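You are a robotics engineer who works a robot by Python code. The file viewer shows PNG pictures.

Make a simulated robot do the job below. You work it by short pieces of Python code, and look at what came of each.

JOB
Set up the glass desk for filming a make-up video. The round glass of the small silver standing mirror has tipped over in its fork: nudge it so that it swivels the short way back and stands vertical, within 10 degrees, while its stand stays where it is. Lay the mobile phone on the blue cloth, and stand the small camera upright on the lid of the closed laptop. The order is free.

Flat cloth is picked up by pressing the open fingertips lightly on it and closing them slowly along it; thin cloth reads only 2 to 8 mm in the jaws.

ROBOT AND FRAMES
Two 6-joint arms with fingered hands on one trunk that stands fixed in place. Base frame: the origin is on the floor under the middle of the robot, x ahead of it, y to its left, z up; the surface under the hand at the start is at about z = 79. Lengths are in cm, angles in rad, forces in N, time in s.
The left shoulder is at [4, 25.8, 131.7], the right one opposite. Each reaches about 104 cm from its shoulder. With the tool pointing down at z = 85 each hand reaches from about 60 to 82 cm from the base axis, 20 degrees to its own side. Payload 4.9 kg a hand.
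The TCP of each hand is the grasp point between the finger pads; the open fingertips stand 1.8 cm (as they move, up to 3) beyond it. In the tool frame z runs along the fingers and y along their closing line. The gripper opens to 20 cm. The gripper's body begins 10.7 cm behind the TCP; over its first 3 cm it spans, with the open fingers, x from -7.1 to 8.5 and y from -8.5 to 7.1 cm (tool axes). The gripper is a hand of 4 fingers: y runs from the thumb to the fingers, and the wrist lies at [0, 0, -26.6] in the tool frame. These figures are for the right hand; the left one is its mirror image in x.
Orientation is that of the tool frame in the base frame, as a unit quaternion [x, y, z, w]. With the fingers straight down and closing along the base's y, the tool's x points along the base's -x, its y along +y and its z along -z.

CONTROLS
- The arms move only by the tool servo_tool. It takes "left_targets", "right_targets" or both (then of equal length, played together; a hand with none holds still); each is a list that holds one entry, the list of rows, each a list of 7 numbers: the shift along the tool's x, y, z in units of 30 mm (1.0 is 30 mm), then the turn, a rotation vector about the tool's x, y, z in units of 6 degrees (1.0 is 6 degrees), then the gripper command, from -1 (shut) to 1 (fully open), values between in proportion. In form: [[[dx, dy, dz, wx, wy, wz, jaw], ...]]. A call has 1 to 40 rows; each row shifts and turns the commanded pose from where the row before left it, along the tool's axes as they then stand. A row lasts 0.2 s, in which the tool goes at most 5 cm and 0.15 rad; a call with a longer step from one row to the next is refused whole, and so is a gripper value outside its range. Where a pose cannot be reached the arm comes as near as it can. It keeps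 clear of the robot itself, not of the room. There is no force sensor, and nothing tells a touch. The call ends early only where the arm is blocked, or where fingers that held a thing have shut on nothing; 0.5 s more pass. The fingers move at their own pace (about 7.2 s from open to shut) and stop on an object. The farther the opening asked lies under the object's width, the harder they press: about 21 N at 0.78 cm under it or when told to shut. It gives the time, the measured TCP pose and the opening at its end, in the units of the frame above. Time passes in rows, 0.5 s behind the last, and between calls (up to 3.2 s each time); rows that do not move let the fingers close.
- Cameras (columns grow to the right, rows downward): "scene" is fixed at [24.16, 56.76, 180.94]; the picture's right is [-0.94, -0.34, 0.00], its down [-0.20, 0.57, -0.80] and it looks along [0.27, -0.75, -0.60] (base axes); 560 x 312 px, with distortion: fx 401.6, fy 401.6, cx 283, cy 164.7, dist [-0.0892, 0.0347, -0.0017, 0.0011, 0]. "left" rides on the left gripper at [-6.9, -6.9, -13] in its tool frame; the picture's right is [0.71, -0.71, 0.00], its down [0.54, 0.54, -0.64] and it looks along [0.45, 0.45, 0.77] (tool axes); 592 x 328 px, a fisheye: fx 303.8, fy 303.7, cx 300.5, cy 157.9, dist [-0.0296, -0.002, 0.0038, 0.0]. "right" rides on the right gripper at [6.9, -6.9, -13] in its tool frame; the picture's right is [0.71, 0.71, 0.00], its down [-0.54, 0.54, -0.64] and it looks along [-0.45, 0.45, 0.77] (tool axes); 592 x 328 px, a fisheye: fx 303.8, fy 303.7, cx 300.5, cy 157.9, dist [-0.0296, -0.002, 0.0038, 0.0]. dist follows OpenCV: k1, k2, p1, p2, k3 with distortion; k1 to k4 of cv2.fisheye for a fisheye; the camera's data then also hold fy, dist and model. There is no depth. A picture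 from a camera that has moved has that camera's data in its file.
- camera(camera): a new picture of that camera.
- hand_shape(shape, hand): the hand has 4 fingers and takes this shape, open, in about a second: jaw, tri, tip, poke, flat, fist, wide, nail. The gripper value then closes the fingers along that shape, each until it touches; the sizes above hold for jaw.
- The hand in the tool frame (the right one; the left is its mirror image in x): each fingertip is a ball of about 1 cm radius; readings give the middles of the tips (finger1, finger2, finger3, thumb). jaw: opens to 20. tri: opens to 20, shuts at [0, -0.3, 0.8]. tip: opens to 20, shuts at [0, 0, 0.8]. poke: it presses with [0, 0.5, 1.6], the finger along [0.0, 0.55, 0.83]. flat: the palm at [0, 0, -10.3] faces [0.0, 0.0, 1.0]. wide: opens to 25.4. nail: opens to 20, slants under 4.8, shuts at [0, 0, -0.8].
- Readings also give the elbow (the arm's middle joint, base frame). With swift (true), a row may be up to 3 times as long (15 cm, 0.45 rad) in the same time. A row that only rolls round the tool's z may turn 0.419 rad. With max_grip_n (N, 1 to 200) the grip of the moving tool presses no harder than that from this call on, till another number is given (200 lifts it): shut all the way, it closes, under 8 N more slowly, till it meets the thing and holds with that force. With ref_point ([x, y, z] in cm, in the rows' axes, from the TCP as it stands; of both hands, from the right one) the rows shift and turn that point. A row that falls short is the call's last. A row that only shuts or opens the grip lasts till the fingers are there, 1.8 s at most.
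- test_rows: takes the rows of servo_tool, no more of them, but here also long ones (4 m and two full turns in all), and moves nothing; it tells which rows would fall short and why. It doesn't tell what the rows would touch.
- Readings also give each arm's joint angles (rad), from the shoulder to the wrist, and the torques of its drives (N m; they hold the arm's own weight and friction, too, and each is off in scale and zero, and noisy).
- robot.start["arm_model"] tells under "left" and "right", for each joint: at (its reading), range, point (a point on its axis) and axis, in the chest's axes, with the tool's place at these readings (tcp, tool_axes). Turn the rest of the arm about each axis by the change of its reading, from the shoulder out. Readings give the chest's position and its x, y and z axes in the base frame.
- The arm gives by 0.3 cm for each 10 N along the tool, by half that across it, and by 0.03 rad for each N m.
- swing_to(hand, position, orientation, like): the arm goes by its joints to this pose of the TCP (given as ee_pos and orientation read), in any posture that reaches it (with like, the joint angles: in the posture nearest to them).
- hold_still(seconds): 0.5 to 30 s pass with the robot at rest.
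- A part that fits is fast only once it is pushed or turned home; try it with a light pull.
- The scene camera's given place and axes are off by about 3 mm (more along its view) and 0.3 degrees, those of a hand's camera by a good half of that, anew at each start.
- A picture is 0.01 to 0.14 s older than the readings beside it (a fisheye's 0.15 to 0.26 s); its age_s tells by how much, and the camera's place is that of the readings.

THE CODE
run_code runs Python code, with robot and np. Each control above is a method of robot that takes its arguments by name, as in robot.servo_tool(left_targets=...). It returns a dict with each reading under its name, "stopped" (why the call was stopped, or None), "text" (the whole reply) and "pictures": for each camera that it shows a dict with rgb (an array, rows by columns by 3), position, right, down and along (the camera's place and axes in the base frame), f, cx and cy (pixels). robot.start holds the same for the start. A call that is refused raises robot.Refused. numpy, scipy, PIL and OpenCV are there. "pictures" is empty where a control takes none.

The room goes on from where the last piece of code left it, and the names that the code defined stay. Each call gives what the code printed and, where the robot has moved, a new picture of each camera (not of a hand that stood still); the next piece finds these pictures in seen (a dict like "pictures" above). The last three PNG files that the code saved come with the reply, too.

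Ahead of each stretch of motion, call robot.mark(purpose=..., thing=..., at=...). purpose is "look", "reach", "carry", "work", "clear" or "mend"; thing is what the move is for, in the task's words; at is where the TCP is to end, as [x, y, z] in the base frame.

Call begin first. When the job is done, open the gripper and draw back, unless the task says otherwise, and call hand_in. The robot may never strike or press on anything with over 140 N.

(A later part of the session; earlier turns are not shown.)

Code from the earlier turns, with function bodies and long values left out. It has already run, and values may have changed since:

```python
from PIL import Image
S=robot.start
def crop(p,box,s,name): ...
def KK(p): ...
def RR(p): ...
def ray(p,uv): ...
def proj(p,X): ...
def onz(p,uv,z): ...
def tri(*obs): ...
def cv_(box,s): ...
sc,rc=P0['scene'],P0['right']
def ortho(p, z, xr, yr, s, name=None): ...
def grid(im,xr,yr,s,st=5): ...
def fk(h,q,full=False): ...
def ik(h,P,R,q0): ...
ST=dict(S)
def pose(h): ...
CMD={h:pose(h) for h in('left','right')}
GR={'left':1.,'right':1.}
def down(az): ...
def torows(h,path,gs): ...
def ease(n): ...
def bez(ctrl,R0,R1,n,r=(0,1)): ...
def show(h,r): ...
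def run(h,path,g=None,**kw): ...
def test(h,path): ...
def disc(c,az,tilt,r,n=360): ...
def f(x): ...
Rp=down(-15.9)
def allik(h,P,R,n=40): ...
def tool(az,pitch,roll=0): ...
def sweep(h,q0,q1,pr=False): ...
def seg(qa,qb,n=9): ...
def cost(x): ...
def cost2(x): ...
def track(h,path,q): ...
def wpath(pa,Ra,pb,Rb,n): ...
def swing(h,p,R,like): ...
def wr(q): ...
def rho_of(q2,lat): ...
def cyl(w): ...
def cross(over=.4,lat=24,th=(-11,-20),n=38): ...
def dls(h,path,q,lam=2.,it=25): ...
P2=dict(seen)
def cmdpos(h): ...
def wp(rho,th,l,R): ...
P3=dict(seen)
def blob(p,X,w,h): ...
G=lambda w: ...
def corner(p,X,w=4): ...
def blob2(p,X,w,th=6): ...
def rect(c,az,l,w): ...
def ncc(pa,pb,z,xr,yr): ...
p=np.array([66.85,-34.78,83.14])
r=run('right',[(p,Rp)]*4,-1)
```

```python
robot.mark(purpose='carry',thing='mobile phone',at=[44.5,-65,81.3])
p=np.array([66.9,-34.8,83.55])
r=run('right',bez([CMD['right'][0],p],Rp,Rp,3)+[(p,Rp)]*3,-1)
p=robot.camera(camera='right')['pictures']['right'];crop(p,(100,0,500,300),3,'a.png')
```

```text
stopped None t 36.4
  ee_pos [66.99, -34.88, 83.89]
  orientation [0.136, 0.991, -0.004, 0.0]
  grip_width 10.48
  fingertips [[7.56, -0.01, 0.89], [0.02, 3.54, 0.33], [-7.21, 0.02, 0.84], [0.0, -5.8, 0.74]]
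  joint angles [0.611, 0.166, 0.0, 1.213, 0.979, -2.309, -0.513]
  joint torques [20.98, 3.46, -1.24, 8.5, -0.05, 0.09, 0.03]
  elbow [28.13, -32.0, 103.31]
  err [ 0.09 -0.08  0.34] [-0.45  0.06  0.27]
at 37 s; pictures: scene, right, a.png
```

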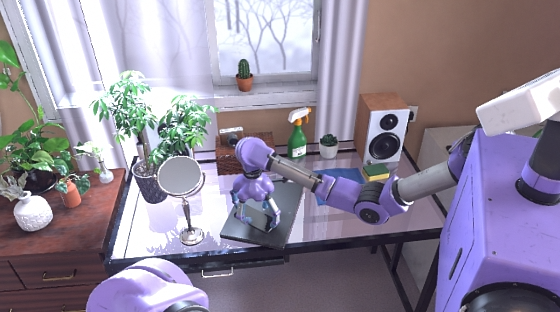

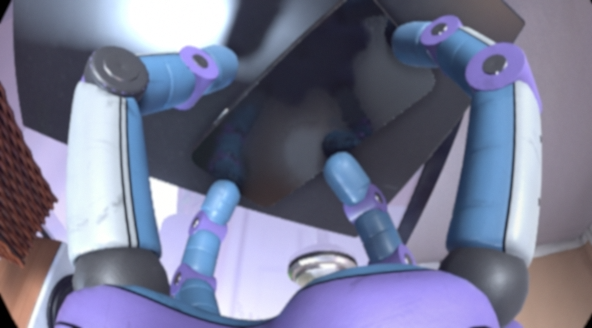

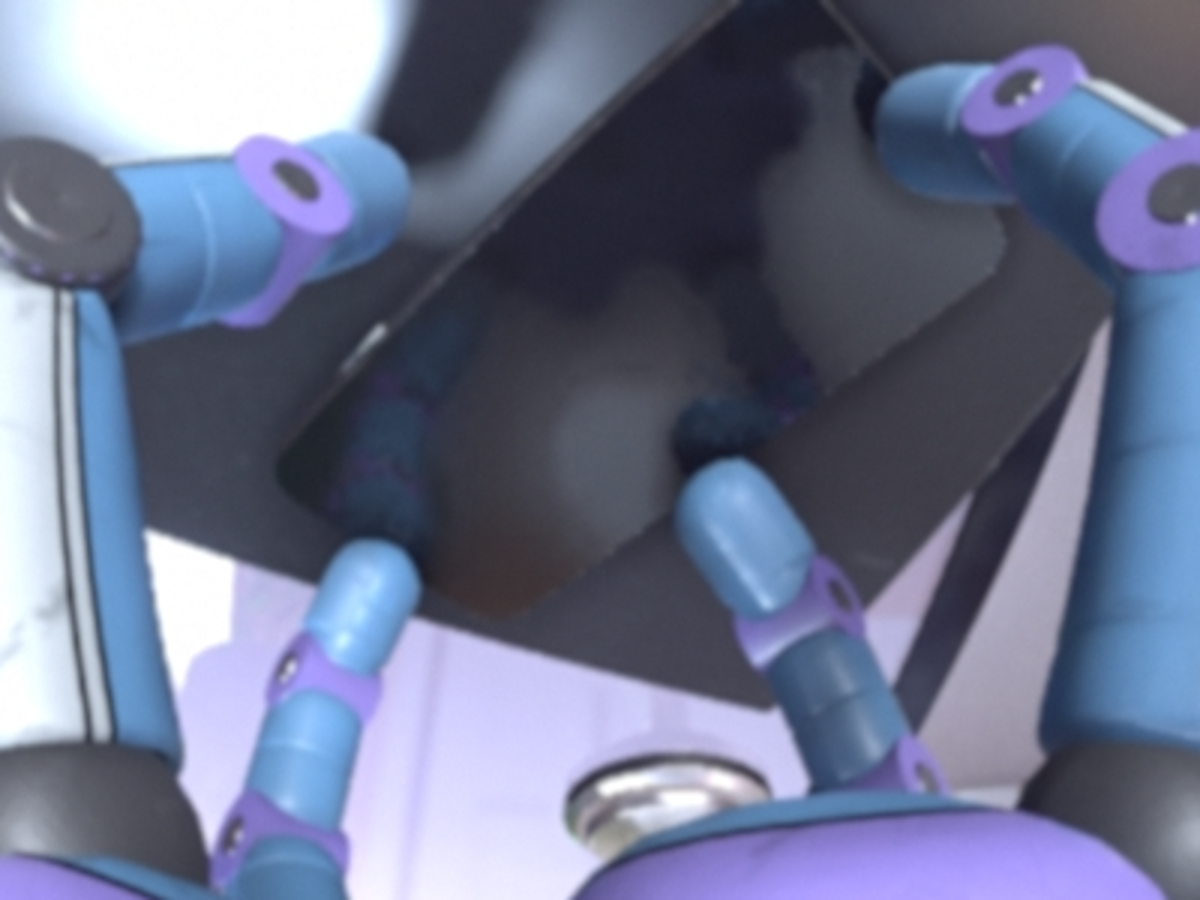

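```python
robot.mark(purpose='mend',thing='mobile phone',at=[66.9,-34.8,83.1])
p=np.array([66.9,-34.8,85.6])
r=run('right',bez([CMD['right'][0],p],Rp,Rp,4),G(11))
r=robot.hand_shape(shape='nail',hand='right');ST.update(r);show('right',r);GR['right']=1
r=run('right',[(p,Rp)]*3,G(8.4))
p=robot.camera(camera='right')['pictures']['right'];crop(p,(100,0,500,300),4,'a.png')
```

```text
stopped None t 38.0
  ee_pos [67.01, -34.89, 85.25]
  orientation [0.137, 0.991, -0.004, 0.0]
  grip_width 11.68
  fingertips [[7.41, -0.03, 0.88], [-0.01, 6.35, 0.82], [-7.37, 0.03, 0.89], [-0.02, -6.36, 0.79]]
  joint angles [0.62, 0.168, 0.0, 1.236, 1.023, -2.368, -0.468]
  joint torques [27.4, 3.6, -0.84, 12.02, -0.03, 0.08, -0.03]
  elbow [27.68, -31.67, 103.57]
  err [ 0.11 -0.09 -0.35] [-0.45  0.06  0.16]
stopped None t 39.0
  ee_pos [67.03, -34.88, 85.51]
  orientation [0.136, 0.991, -0.003, 0.0]
  grip_width 19.33
  fingertips [[13.66, 0.02, -0.63], [0.01, 10.91, 0.86], [-14.08, -0.02, -0.88], [-0.05, -10.72, 0.88]]
  joint angles [0.621, 0.168, 0.0, 1.237, 1.025, -2.37, -0.466]
  joint torques [25.39, 4.19, -0.8, 11.65, -0.08, 0.17, -0.07]
  elbow [27.81, -32.08, 103.77]
stopped None t 42.1
  ee_pos [67.02, -34.88, 85.49]
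  orientation [0.136, 0.991, -0.003, 0.0]
  grip_width 8.32
  fingertips [[14.36, 0.0, -1.12], [-0.04, 5.05, 0.86], [-14.59, 0.04, -1.28], [-0.03, -5.21, 0.76]]
  joint angles [0.621, 0.168, 0.0, 1.236, 1.025, -2.37, -0.466]
  joint torques [25.89, 3.85, -1.17, 11.55, -0.05, 0.1, -0.08]
  elbow [27.81, -32.08, 103.77]
  err [ 0.12 -0.08 -0.11] [-0.34  0.05  0.27]
at 42 s; pictures: scene, right, a.png
```

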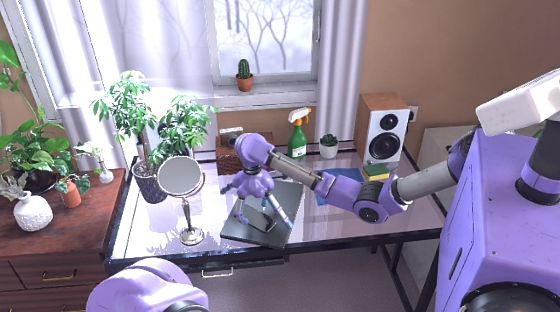

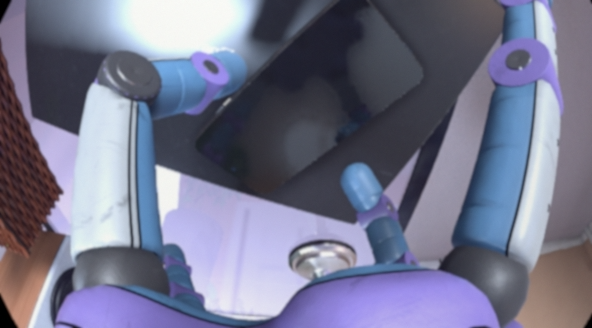

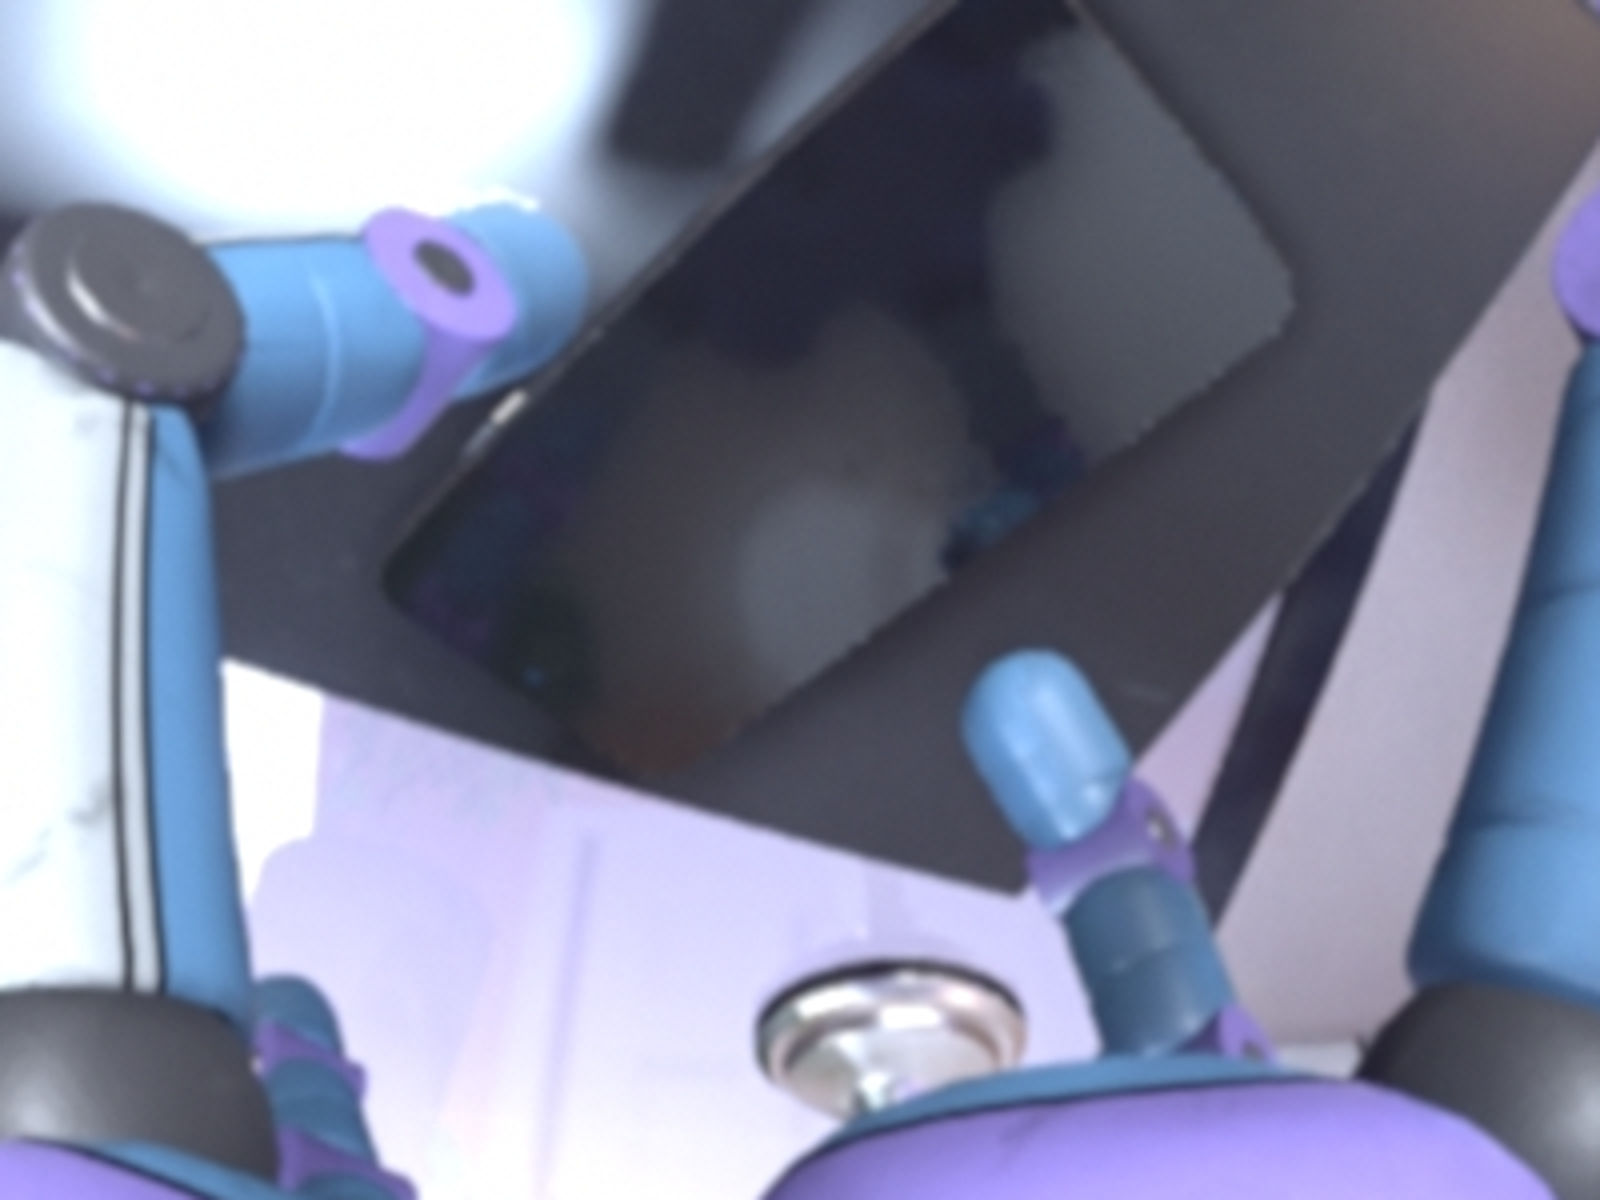

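```python
P6=dict(seen);c4=cv_((100,0),4);pc,Rc=pose('right')
for u in[(900,605),(1200,400),(500,440),(850,110),(1180,140),(470,660)]: print(Rc.T@(onz(P6['right'],c4(*u),82.05)-pc))
p=np.array([66.75,-34.75,83.1])
r=run('right',bez([CMD['right'][0],p],Rp,Rp,5),G(8.0))
r=run('right',[(p,Rp)]*4,-1,max_grip_n=18)
```

```text
[-1.16  3.46  3.42]
[5.04 3.77 3.41]
[-3.37 -3.5   3.46]
[ 4.21 -3.34  3.46]
[7.37 0.1  3.43]
[-7.58 -1.14  3.45]
stopped None t 43.3
  ee_pos [66.87, -34.84, 83.24]
  orientation [0.136, 0.991, -0.002, 0.001]
  grip_width 7.98
  fingertips [[14.31, -0.09, -1.03], [0.02, 4.96, 0.79], [-14.71, 0.01, -1.42], [0.06, -4.95, 0.84]]
  joint angles [0.604, 0.166, 0.0, 1.208, 0.969, -2.288, -0.525]
  joint torques [22.34, 3.85, -1.28, 9.4, -0.31, 0.04, -0.08]
  elbow [27.65, -32.22, 103.14]
  err [ 0.12 -0.09  0.14] [-0.24 -0.08  0.27]
stopped None t 44.9
  ee_pos [66.84, -34.83, 83.22]
  orientation [0.136, 0.991, -0.003, 0.001]
  grip_width 6.71
  fingertips [[13.73, 0.05, -0.62], [-0.03, 4.18, 0.5], [-13.72, 0.01, -0.66], [-0.03, -4.12, 0.3]]
  joint angles [0.602, 0.166, 0.0, 1.21, 0.967, -2.288, -0.524]
  joint torques [22.23, 4.83, -1.01, 9.93, -0.22, -0.05, -0.09]
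  elbow [27.65, -32.22, 103.14]
  err [ 0.09 -0.08  0.12] [-0.36 -0.07  0.27]
at 45 s; pictures: scene, right
```

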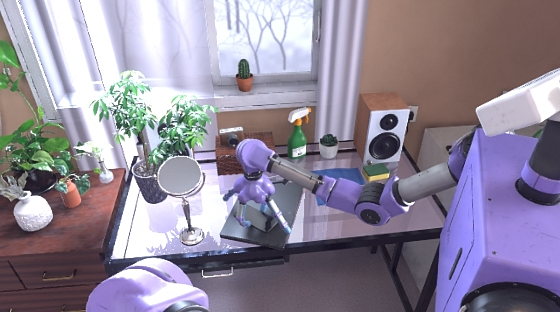

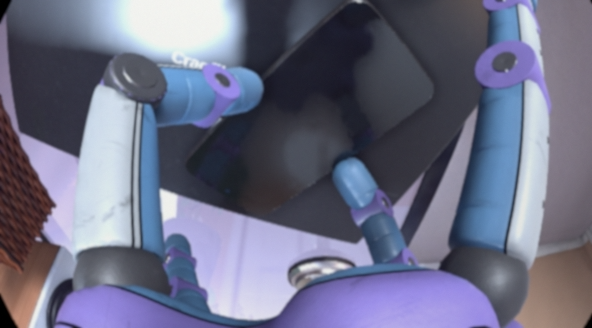

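```python
P7=dict(seen);p=robot.camera(camera='right')['pictures']['right']
def enh(p,k=2.4,o=30): return {'rgb':np.clip((np.asarray(p['rgb']).astype(float)-o)*k,0,255)}
crop(enh(P7['right']),(130,0,480,250),4,'a.png');crop(enh(p),(130,0,480,250),4,'b.png')
crop(robot.camera(camera='scene')['pictures']['scene'],(210,170,310,255),12,'c.png')
```

```text
at 45 s; pictures: a.png, b.png, c.png
```

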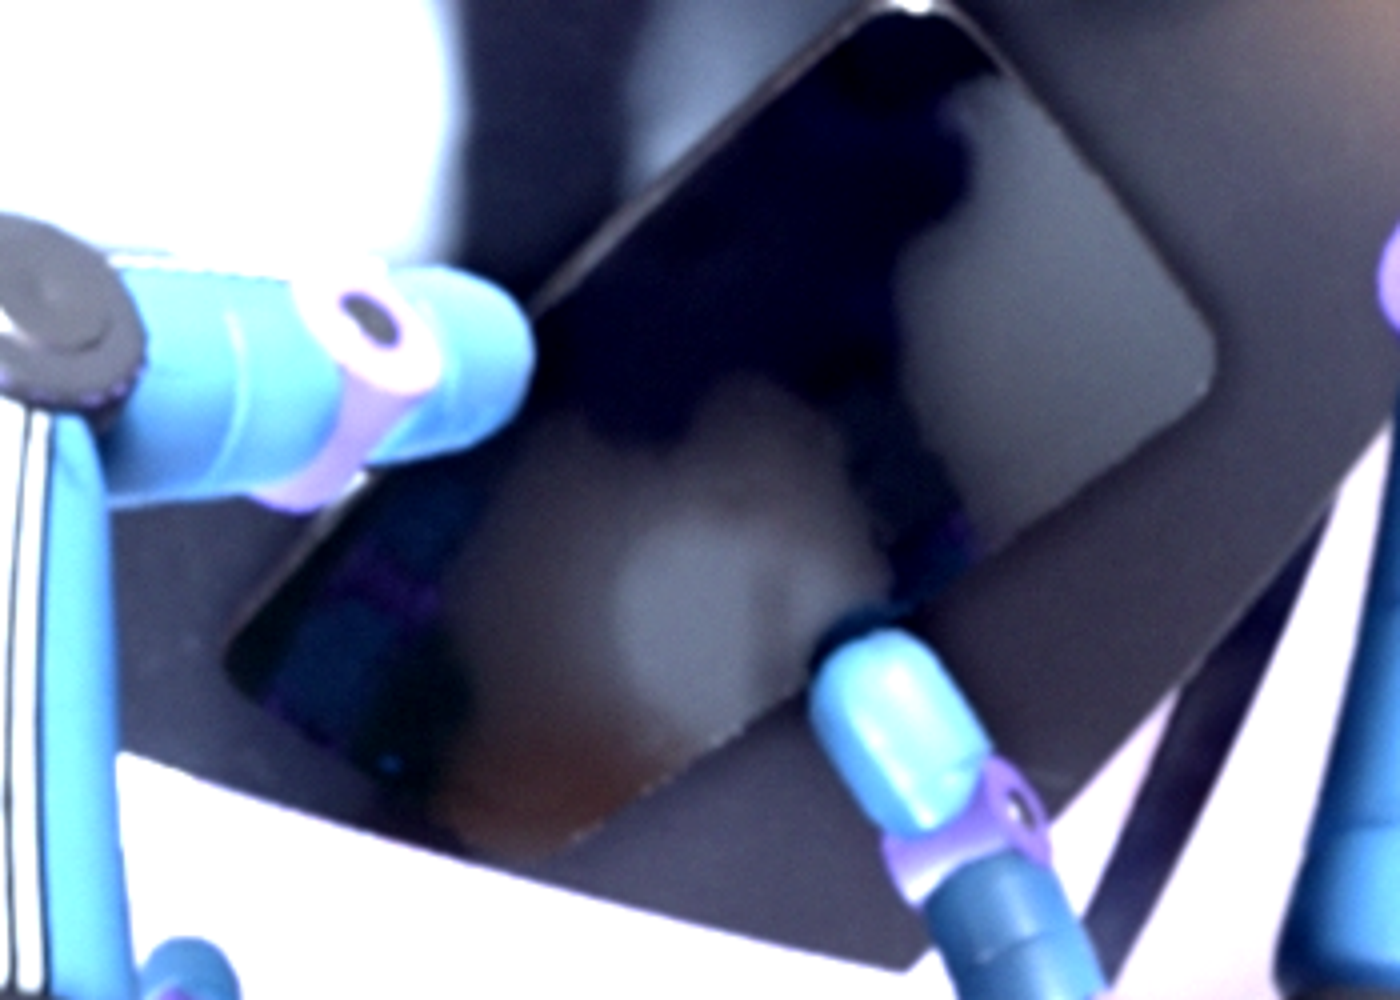

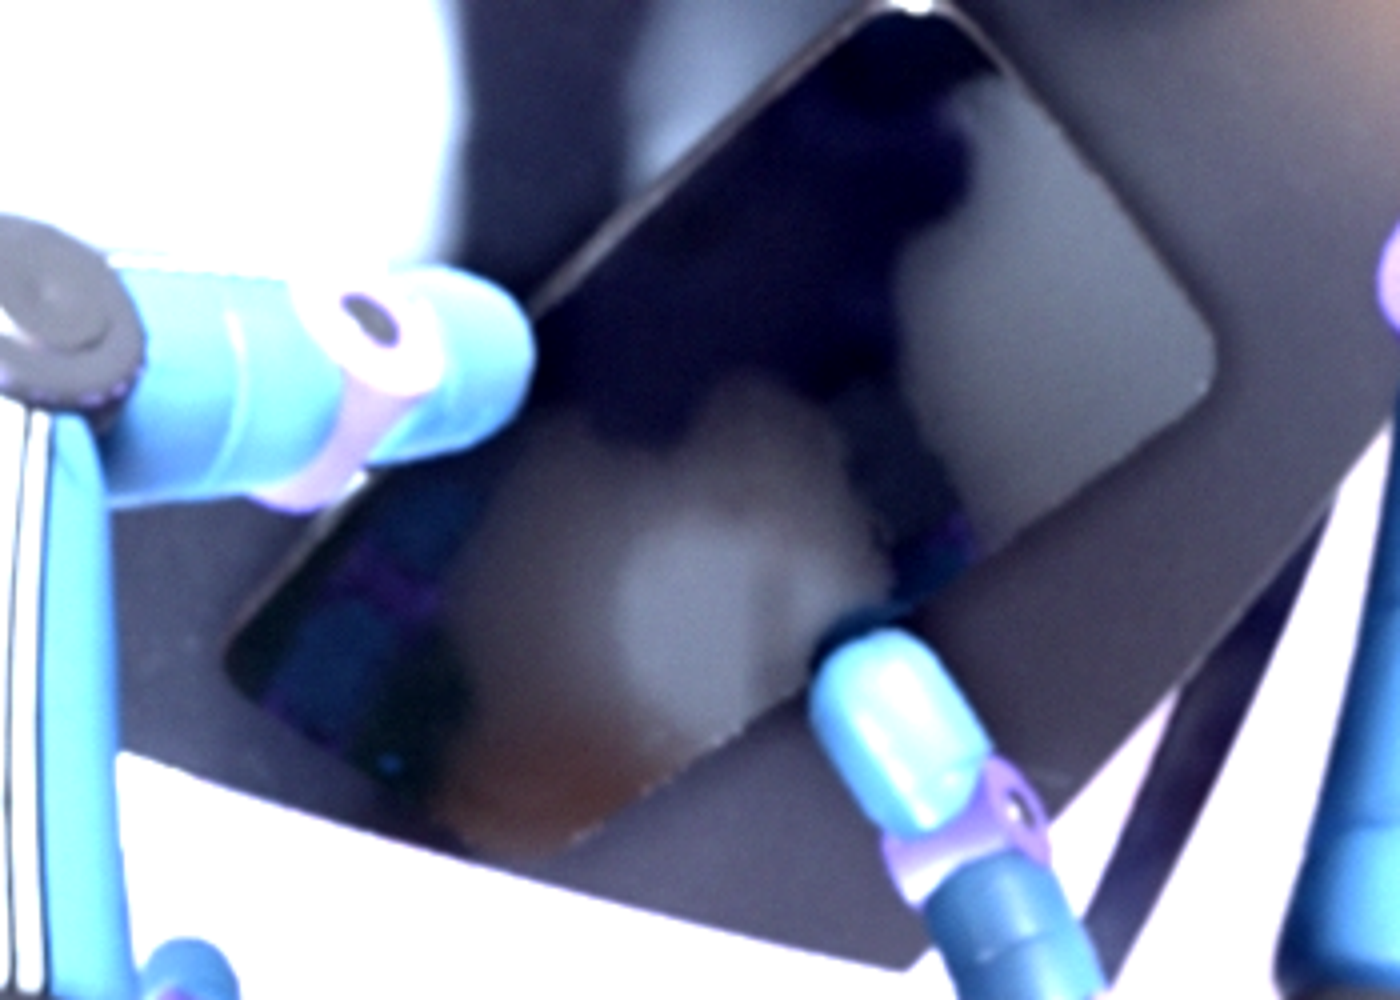

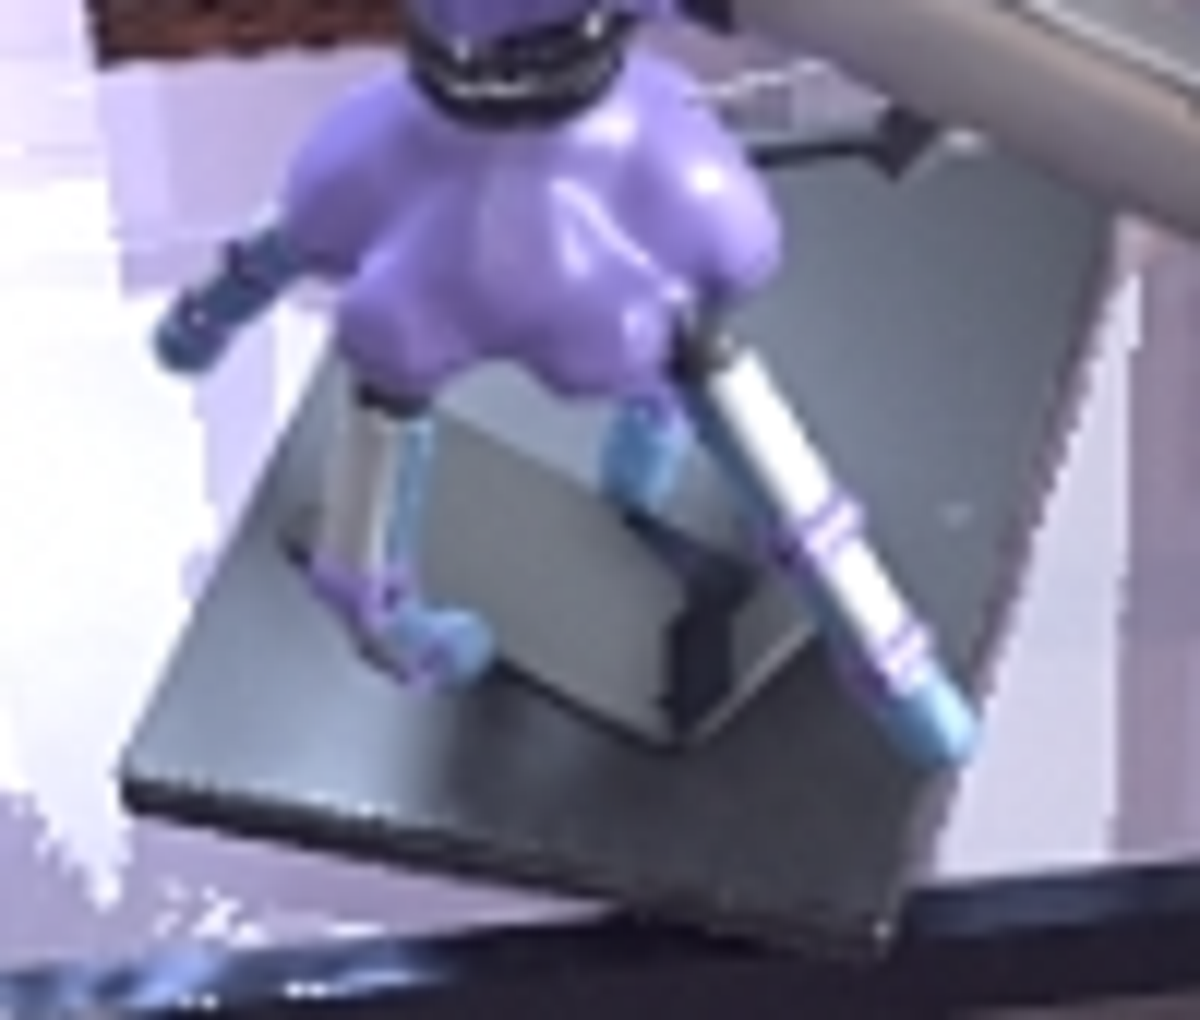

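```python
TC=dict(rc);TC.update(position=np.array([6.9,-6.9,-13.]),right=np.array([.7071,.7071,0]),down=np.array([-.5417,.5417,-.6428]),along=np.array([-.4545,.4545,.766]))
def onx(uv,x=0): d=ray(TC,uv);return TC['position']+d*(x-6.9)/d[0]
c4=cv_((100,0),4);c7=cv_((130,0),4);c3=cv_((100,0),3)
for n,c,pts in[('open17',c4,[(-35,265),(190,85),(245,85)]),('8.3',c4,[(110,300),(443,263),(505,285)]),('now',c7,[(25,300),(367,315),(450,350)])]:
    print(n,[onx(c(*u),x) for u,x in zip(pts,(1.25,1.15,0))])
print(proj(TC,[[0,-4.12,.3],[0,4.18,.5]])*4-[520,0])
```

```text
open17 [array([ 1.25, -9.37, -6.4 ]), array([ 1.15, -9.56, -2.13]), array([-0.  , -9.67,  0.92])]
8.3 [array([ 1.25, -8.37, -5.71]), array([ 1.15, -6.3 , -1.83]), array([ 0.  , -5.34,  0.98])]
now [array([ 1.25, -8.17, -5.46]), array([ 1.15, -5.62, -2.13]), array([ 0.  , -4.18,  0.68])]
[[446.92 364.94]
 [874.02 700.57]]
at 45 s; pictures: none, as the robot has not moved
```

```python
robot.mark(purpose='carry',thing='mobile phone',at=[44.5,-65,81.3])
p=CMD['right'][0]+[0,0,1.4]
r=run('right',bez([CMD['right'][0],p],Rp,Rp,4),-1)
p=robot.camera(camera='right')['pictures']['right'];crop(enh(p),(130,0,480,250),4,'a.png')
```

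```text
stopped stopped in row 4 (right hand): the held thing left the tool; the commanded pose is now the measured one t 46.3
  ee_pos [66.81, -34.91, 84.39]
  orientation [0.136, 0.991, -0.004, 0.0]
  grip_width 5.44
  fingertips [[14.57, -0.01, -1.3], [0.07, 3.61, -0.54], [-14.58, 0.03, -1.29], [-0.03, -3.51, -0.65]]
  joint angles [0.607, 0.168, 0.0, 1.23, 1.0, -2.335, -0.49]
  joint torques [25.33, 4.37, -1.2, 11.35, -0.02, 0.03, -0.07]
  elbow [27.56, -32.16, 103.25]
  err [ 0.06 -0.16 -0.11] [-0.45  0.06  0.27]
at 47 s; pictures: scene, right, a.png
```

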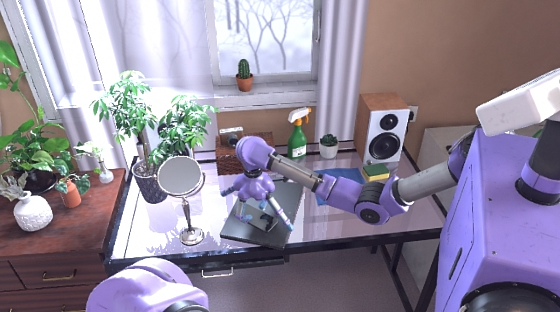

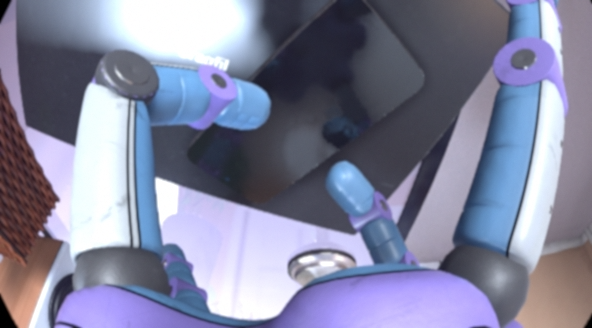

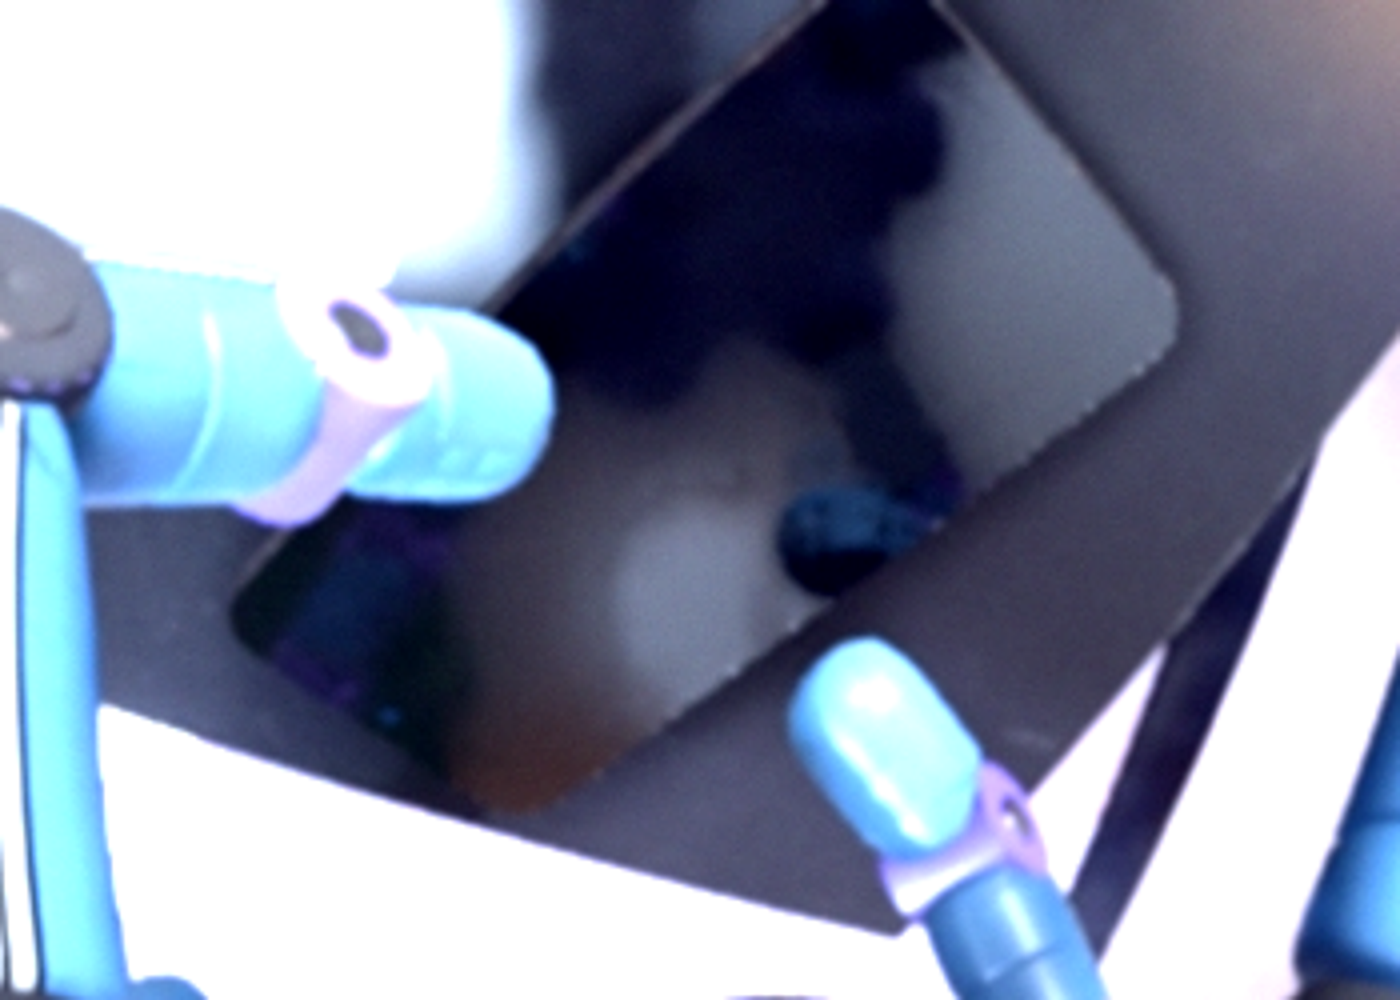

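```python
P8=dict(seen);pc,Rc=pose('right');c7=cv_((130,0),4)
for u in[(690,700),(1090,412),(250,565),(760,55),(1070,150),(310,695)]: print(Rc.T@(onz(P8['right'],c7(*u),82.05)-pc))
print(cmdpos('right'),CMD['right'])
robot.mark(purpose='mend',thing='mobile phone',at=[66.85,-34.8,83.2])
r=robot.hand_shape(shape='tip',hand='right');ST.update(r);show('right',r);GR['right']=1
r=run('right',[CMD['right']]*3,G(8.1))
p=np.array([66.8,-34.82,83.08])
r=run('right',bez([CMD['right'][0],p],CMD['right'][1],Rp,4),G(7.8))
```

```text
[-3.07  3.29  2.32]
[5.18 3.39 2.31]
[-6.09 -3.85  2.38]
[ 5.19 -3.76  2.36]
[ 7.36 -0.1   2.33]
[-7.79 -1.49  2.36]
every row is in reach
right fingertips at the last pose, as now bent (base frame): [[52.7, -30.9, 85.6], [66.8, -34.5, 85.2], [80.8, -38.9, 85.6], [66.0, -37.5, 85.2]]
(array([ 66.56, -35.53,  84.46]), array([[-0.96,  0.27, -0.02],
       [ 0.27,  0.96, -0.06],
       [-0.  , -0.06, -1.  ]])) (array([ 66.81, -34.91,  84.39]), array([[-0.96,  0.27, -0.  ],
       [ 0.27,  0.96, -0.01],
       [-0.  , -0.01, -1.  ]]))
stopped None t 49.6
  ee_pos [66.81, -34.92, 84.38]
  orientation [0.136, 0.991, -0.004, 0.0]
  grip_width 19.07
  fingertips [[14.58, -0.11, -1.4], [-0.03, 10.36, 1.0], [-14.58, 0.03, -1.35], [-0.05, -10.33, 0.95]]
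  joint angles [0.607, 0.168, 0.0, 1.23, 1.0, -2.335, -0.49]
  joint torques [25.79, 4.12, -1.41, 11.63, -0.07, 0.09, -0.09]
  elbow [27.56, -32.16, 103.25]
stopped None t 52.5
  ee_pos [66.81, -34.92, 84.38]
  orientation [0.136, 0.991, -0.004, 0.0]
  grip_width 7.98
  fingertips [[14.6, -0.05, -1.34], [0.05, 4.96, 0.74], [-14.52, -0.02, -1.23], [-0.03, -4.96, 0.86]]
  joint angles [0.607, 0.168, 0.0, 1.23, 1.0, -2.335, -0.49]
  joint torques [26.2, 4.37, -1.3, 11.32, -0.03, 0.06, -0.05]
  elbow [27.56, -32.16, 103.25]
  err [ 0.   -0.01 -0.01] [0. 0. 0.]
stopped None t 53.9
  ee_pos [66.72, -34.85, 83.13]
  orientation [0.14, 0.99, -0.001, 0.0]
  grip_width 7.78
  fingertips [[14.6, -0.01, -1.43], [-0.04, 4.8, 0.79], [-14.35, -0.06, -1.17], [0.0, -4.8, 0.73]]
  joint angles [0.6, 0.168, 0.0, 1.213, 0.977, -2.293, -0.515]
  joint torques [21.51, 2.54, -1.31, 9.03, 0.11, 0.11, -0.04]
  elbow [27.37, -31.84, 103.24]
  err [-0.08 -0.03  0.05] [-0.11  0.02 -0.2 ]
at 54 s; pictures: scene, right
```

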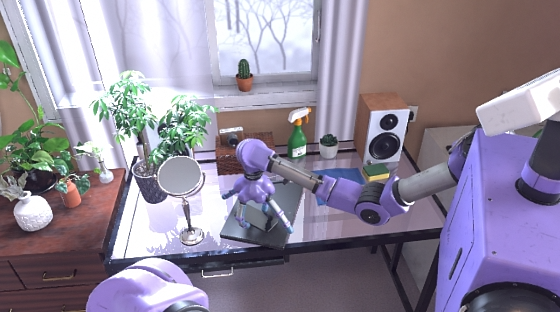

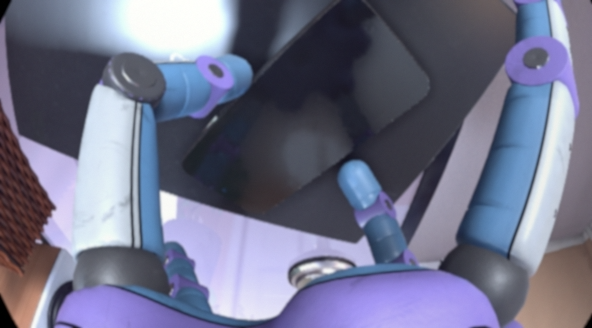

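```python
p=np.array([66.92,-35.05,83.22])
r=run('right',[(p,Rp)]*6,-1,max_grip_n=18)
```

```text
stopped None t 55.7
  ee_pos [66.9, -34.97, 83.21]
  orientation [0.14, 0.99, -0.001, -0.001]
  grip_width 6.99
  fingertips [[12.63, 0.07, 0.1], [-0.01, 3.94, 0.72], [-12.79, 0.04, 0.18], [-0.04, -4.46, 0.74]]
  joint angles [0.606, 0.169, 0.0, 1.206, 0.977, -2.292, -0.517]
  joint torques [23.86, 3.45, -0.98, 10.31, -0.07, 0.0, -0.05]
  elbow [27.47, -32.25, 103.25]
  err [-0.02  0.08 -0.01] [-0.1   0.13 -0.2 ]
at 56 s; pictures: scene, right
```

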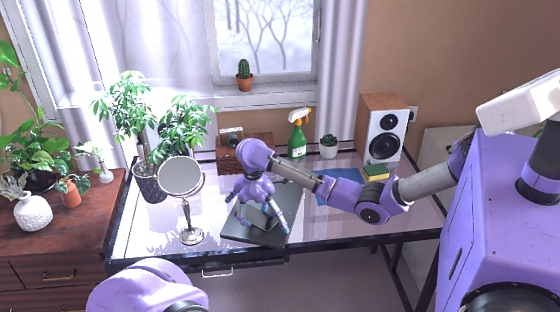

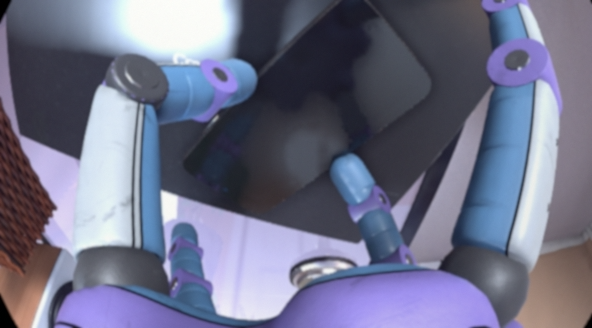

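```python
print(robot.test_rows(right_targets=[[[0,0,0,0,0,0,-1]]])['text'])
p=robot.camera(camera='right')['pictures']['right'];crop(enh(p),(130,0,480,250),4,'a.png')
xr,yr=(45,83),(-68,-20)
Image.fromarray(np.hstack([grid(ortho(q,81.3,xr,yr,18),xr,yr,18) for q in(P2['right'],P3['right'])])).save('b.png')
crop(P2['right'],(140,0,460,200),5,'c.png')
```

```text
every row is in reach
right fingertips at the last pose, as now bent (base frame): [[54.7, -31.6, 83.0], [67.9, -31.2, 82.4], [79.1, -38.6, 83.0], [65.6, -39.4, 82.4]]
at 56 s; pictures: scene, a.png, b.png, c.png
```

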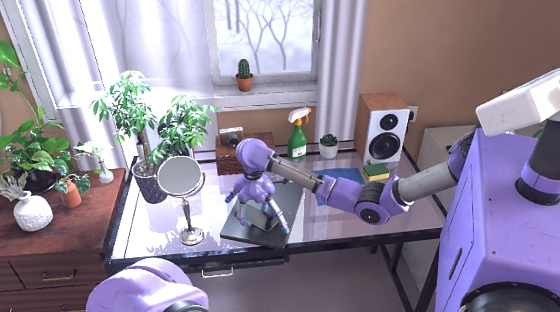

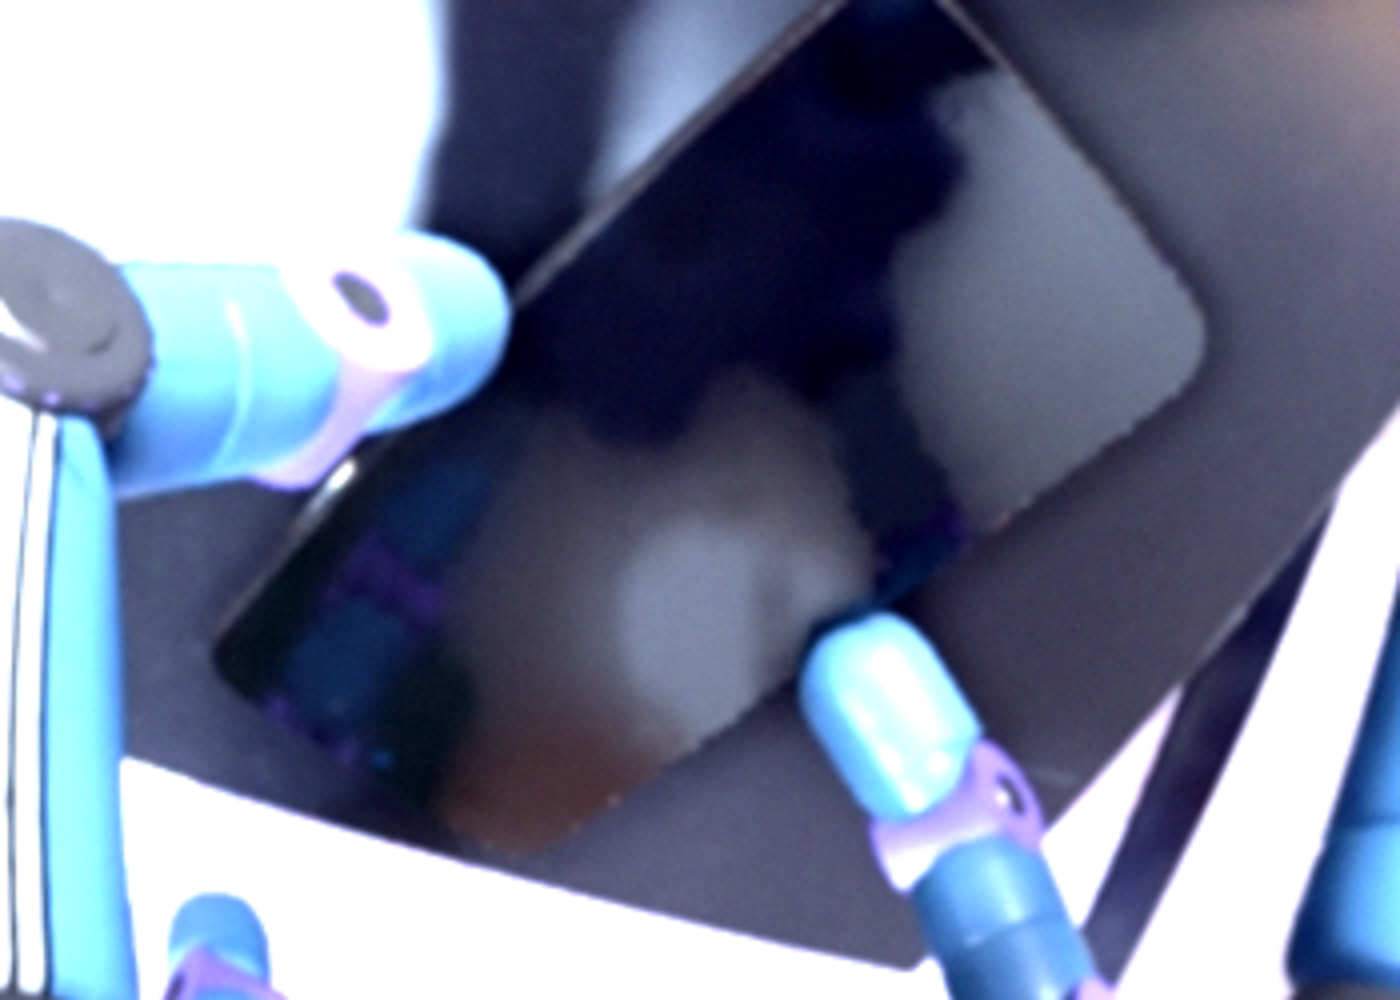

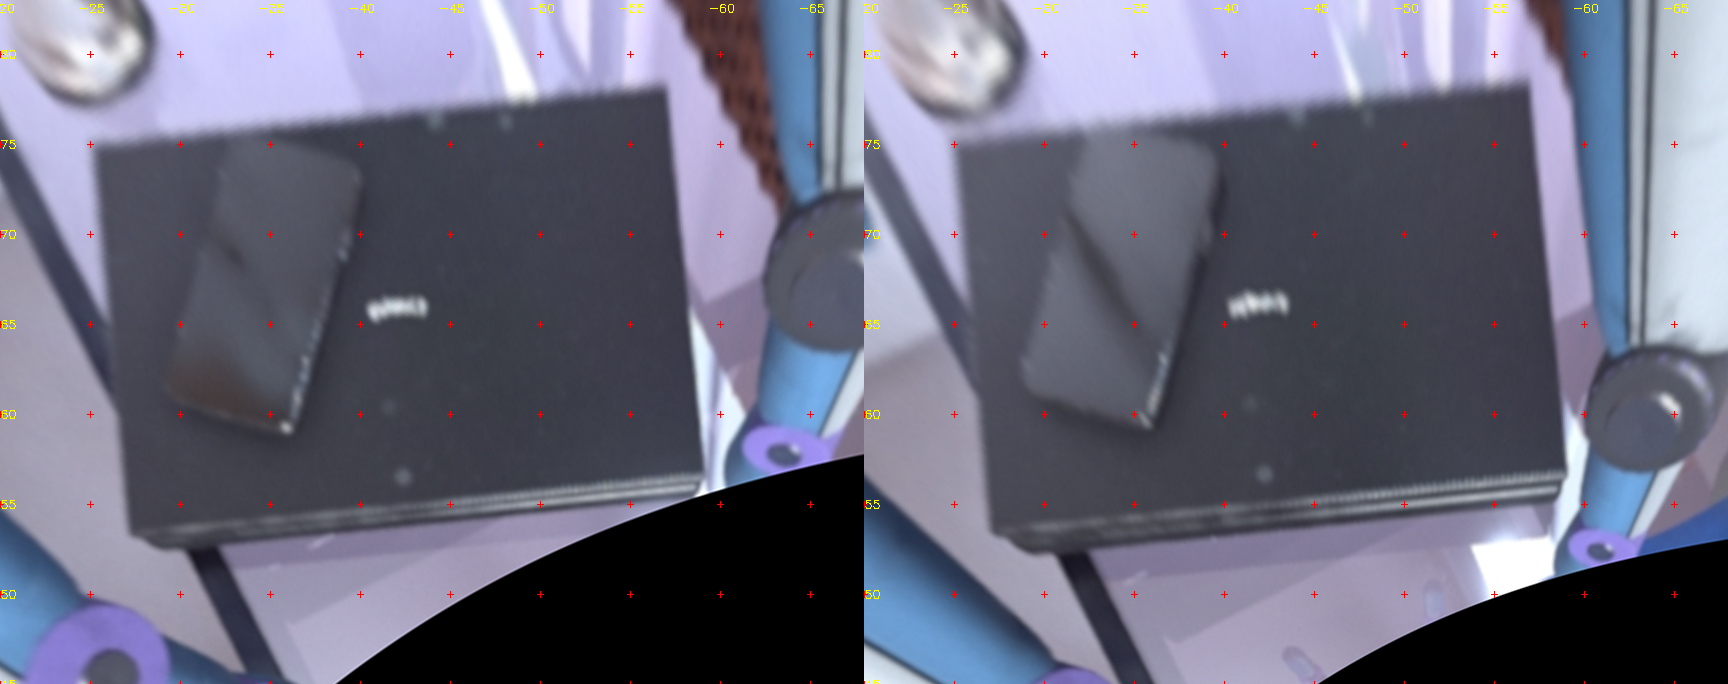

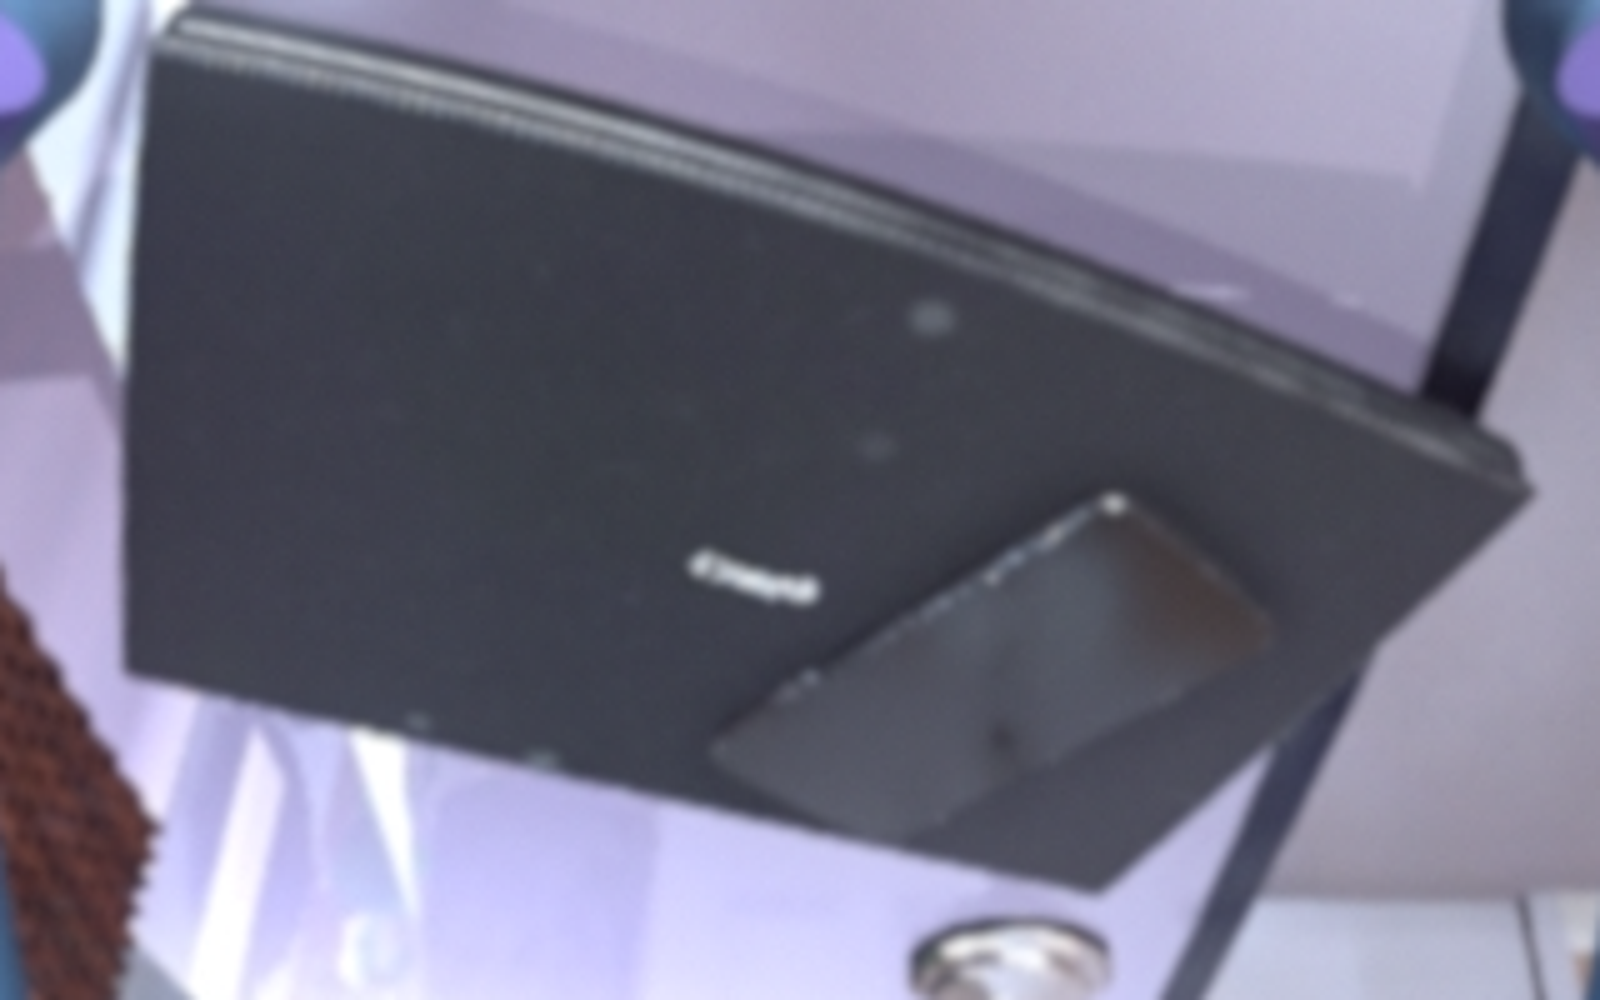

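```python
robot.mark(purpose='carry',thing='mobile phone',at=[44.5,-65,81.3])
p=CMD['right'][0]+[0,0,1.3]
r=run('right',bez([CMD['right'][0],p],Rp,Rp,5),-1)
p=robot.camera(camera='right')['pictures']['right'];crop(enh(p),(130,0,480,250),4,'a.png')
```

```text
stopped None t 57.2
  ee_pos [66.87, -35.17, 84.34]
  orientation [0.141, 0.99, -0.001, -0.002]
  grip_width 6.4
  fingertips [[11.63, 0.04, 0.54], [0.0, 3.26, 0.46], [-12.89, -0.03, 0.05], [0.01, -4.12, 0.63]]
  joint angles [0.611, 0.173, 0.0, 1.225, 1.011, -2.334, -0.487]
  joint torques [27.54, 4.54, -1.2, 11.84, 0.04, 0.12, -0.04]
  elbow [27.81, -32.4, 103.65]
  err [-0.05 -0.12 -0.18] [-0.08  0.24 -0.31]
at 57 s; pictures: scene, right, a.png
```

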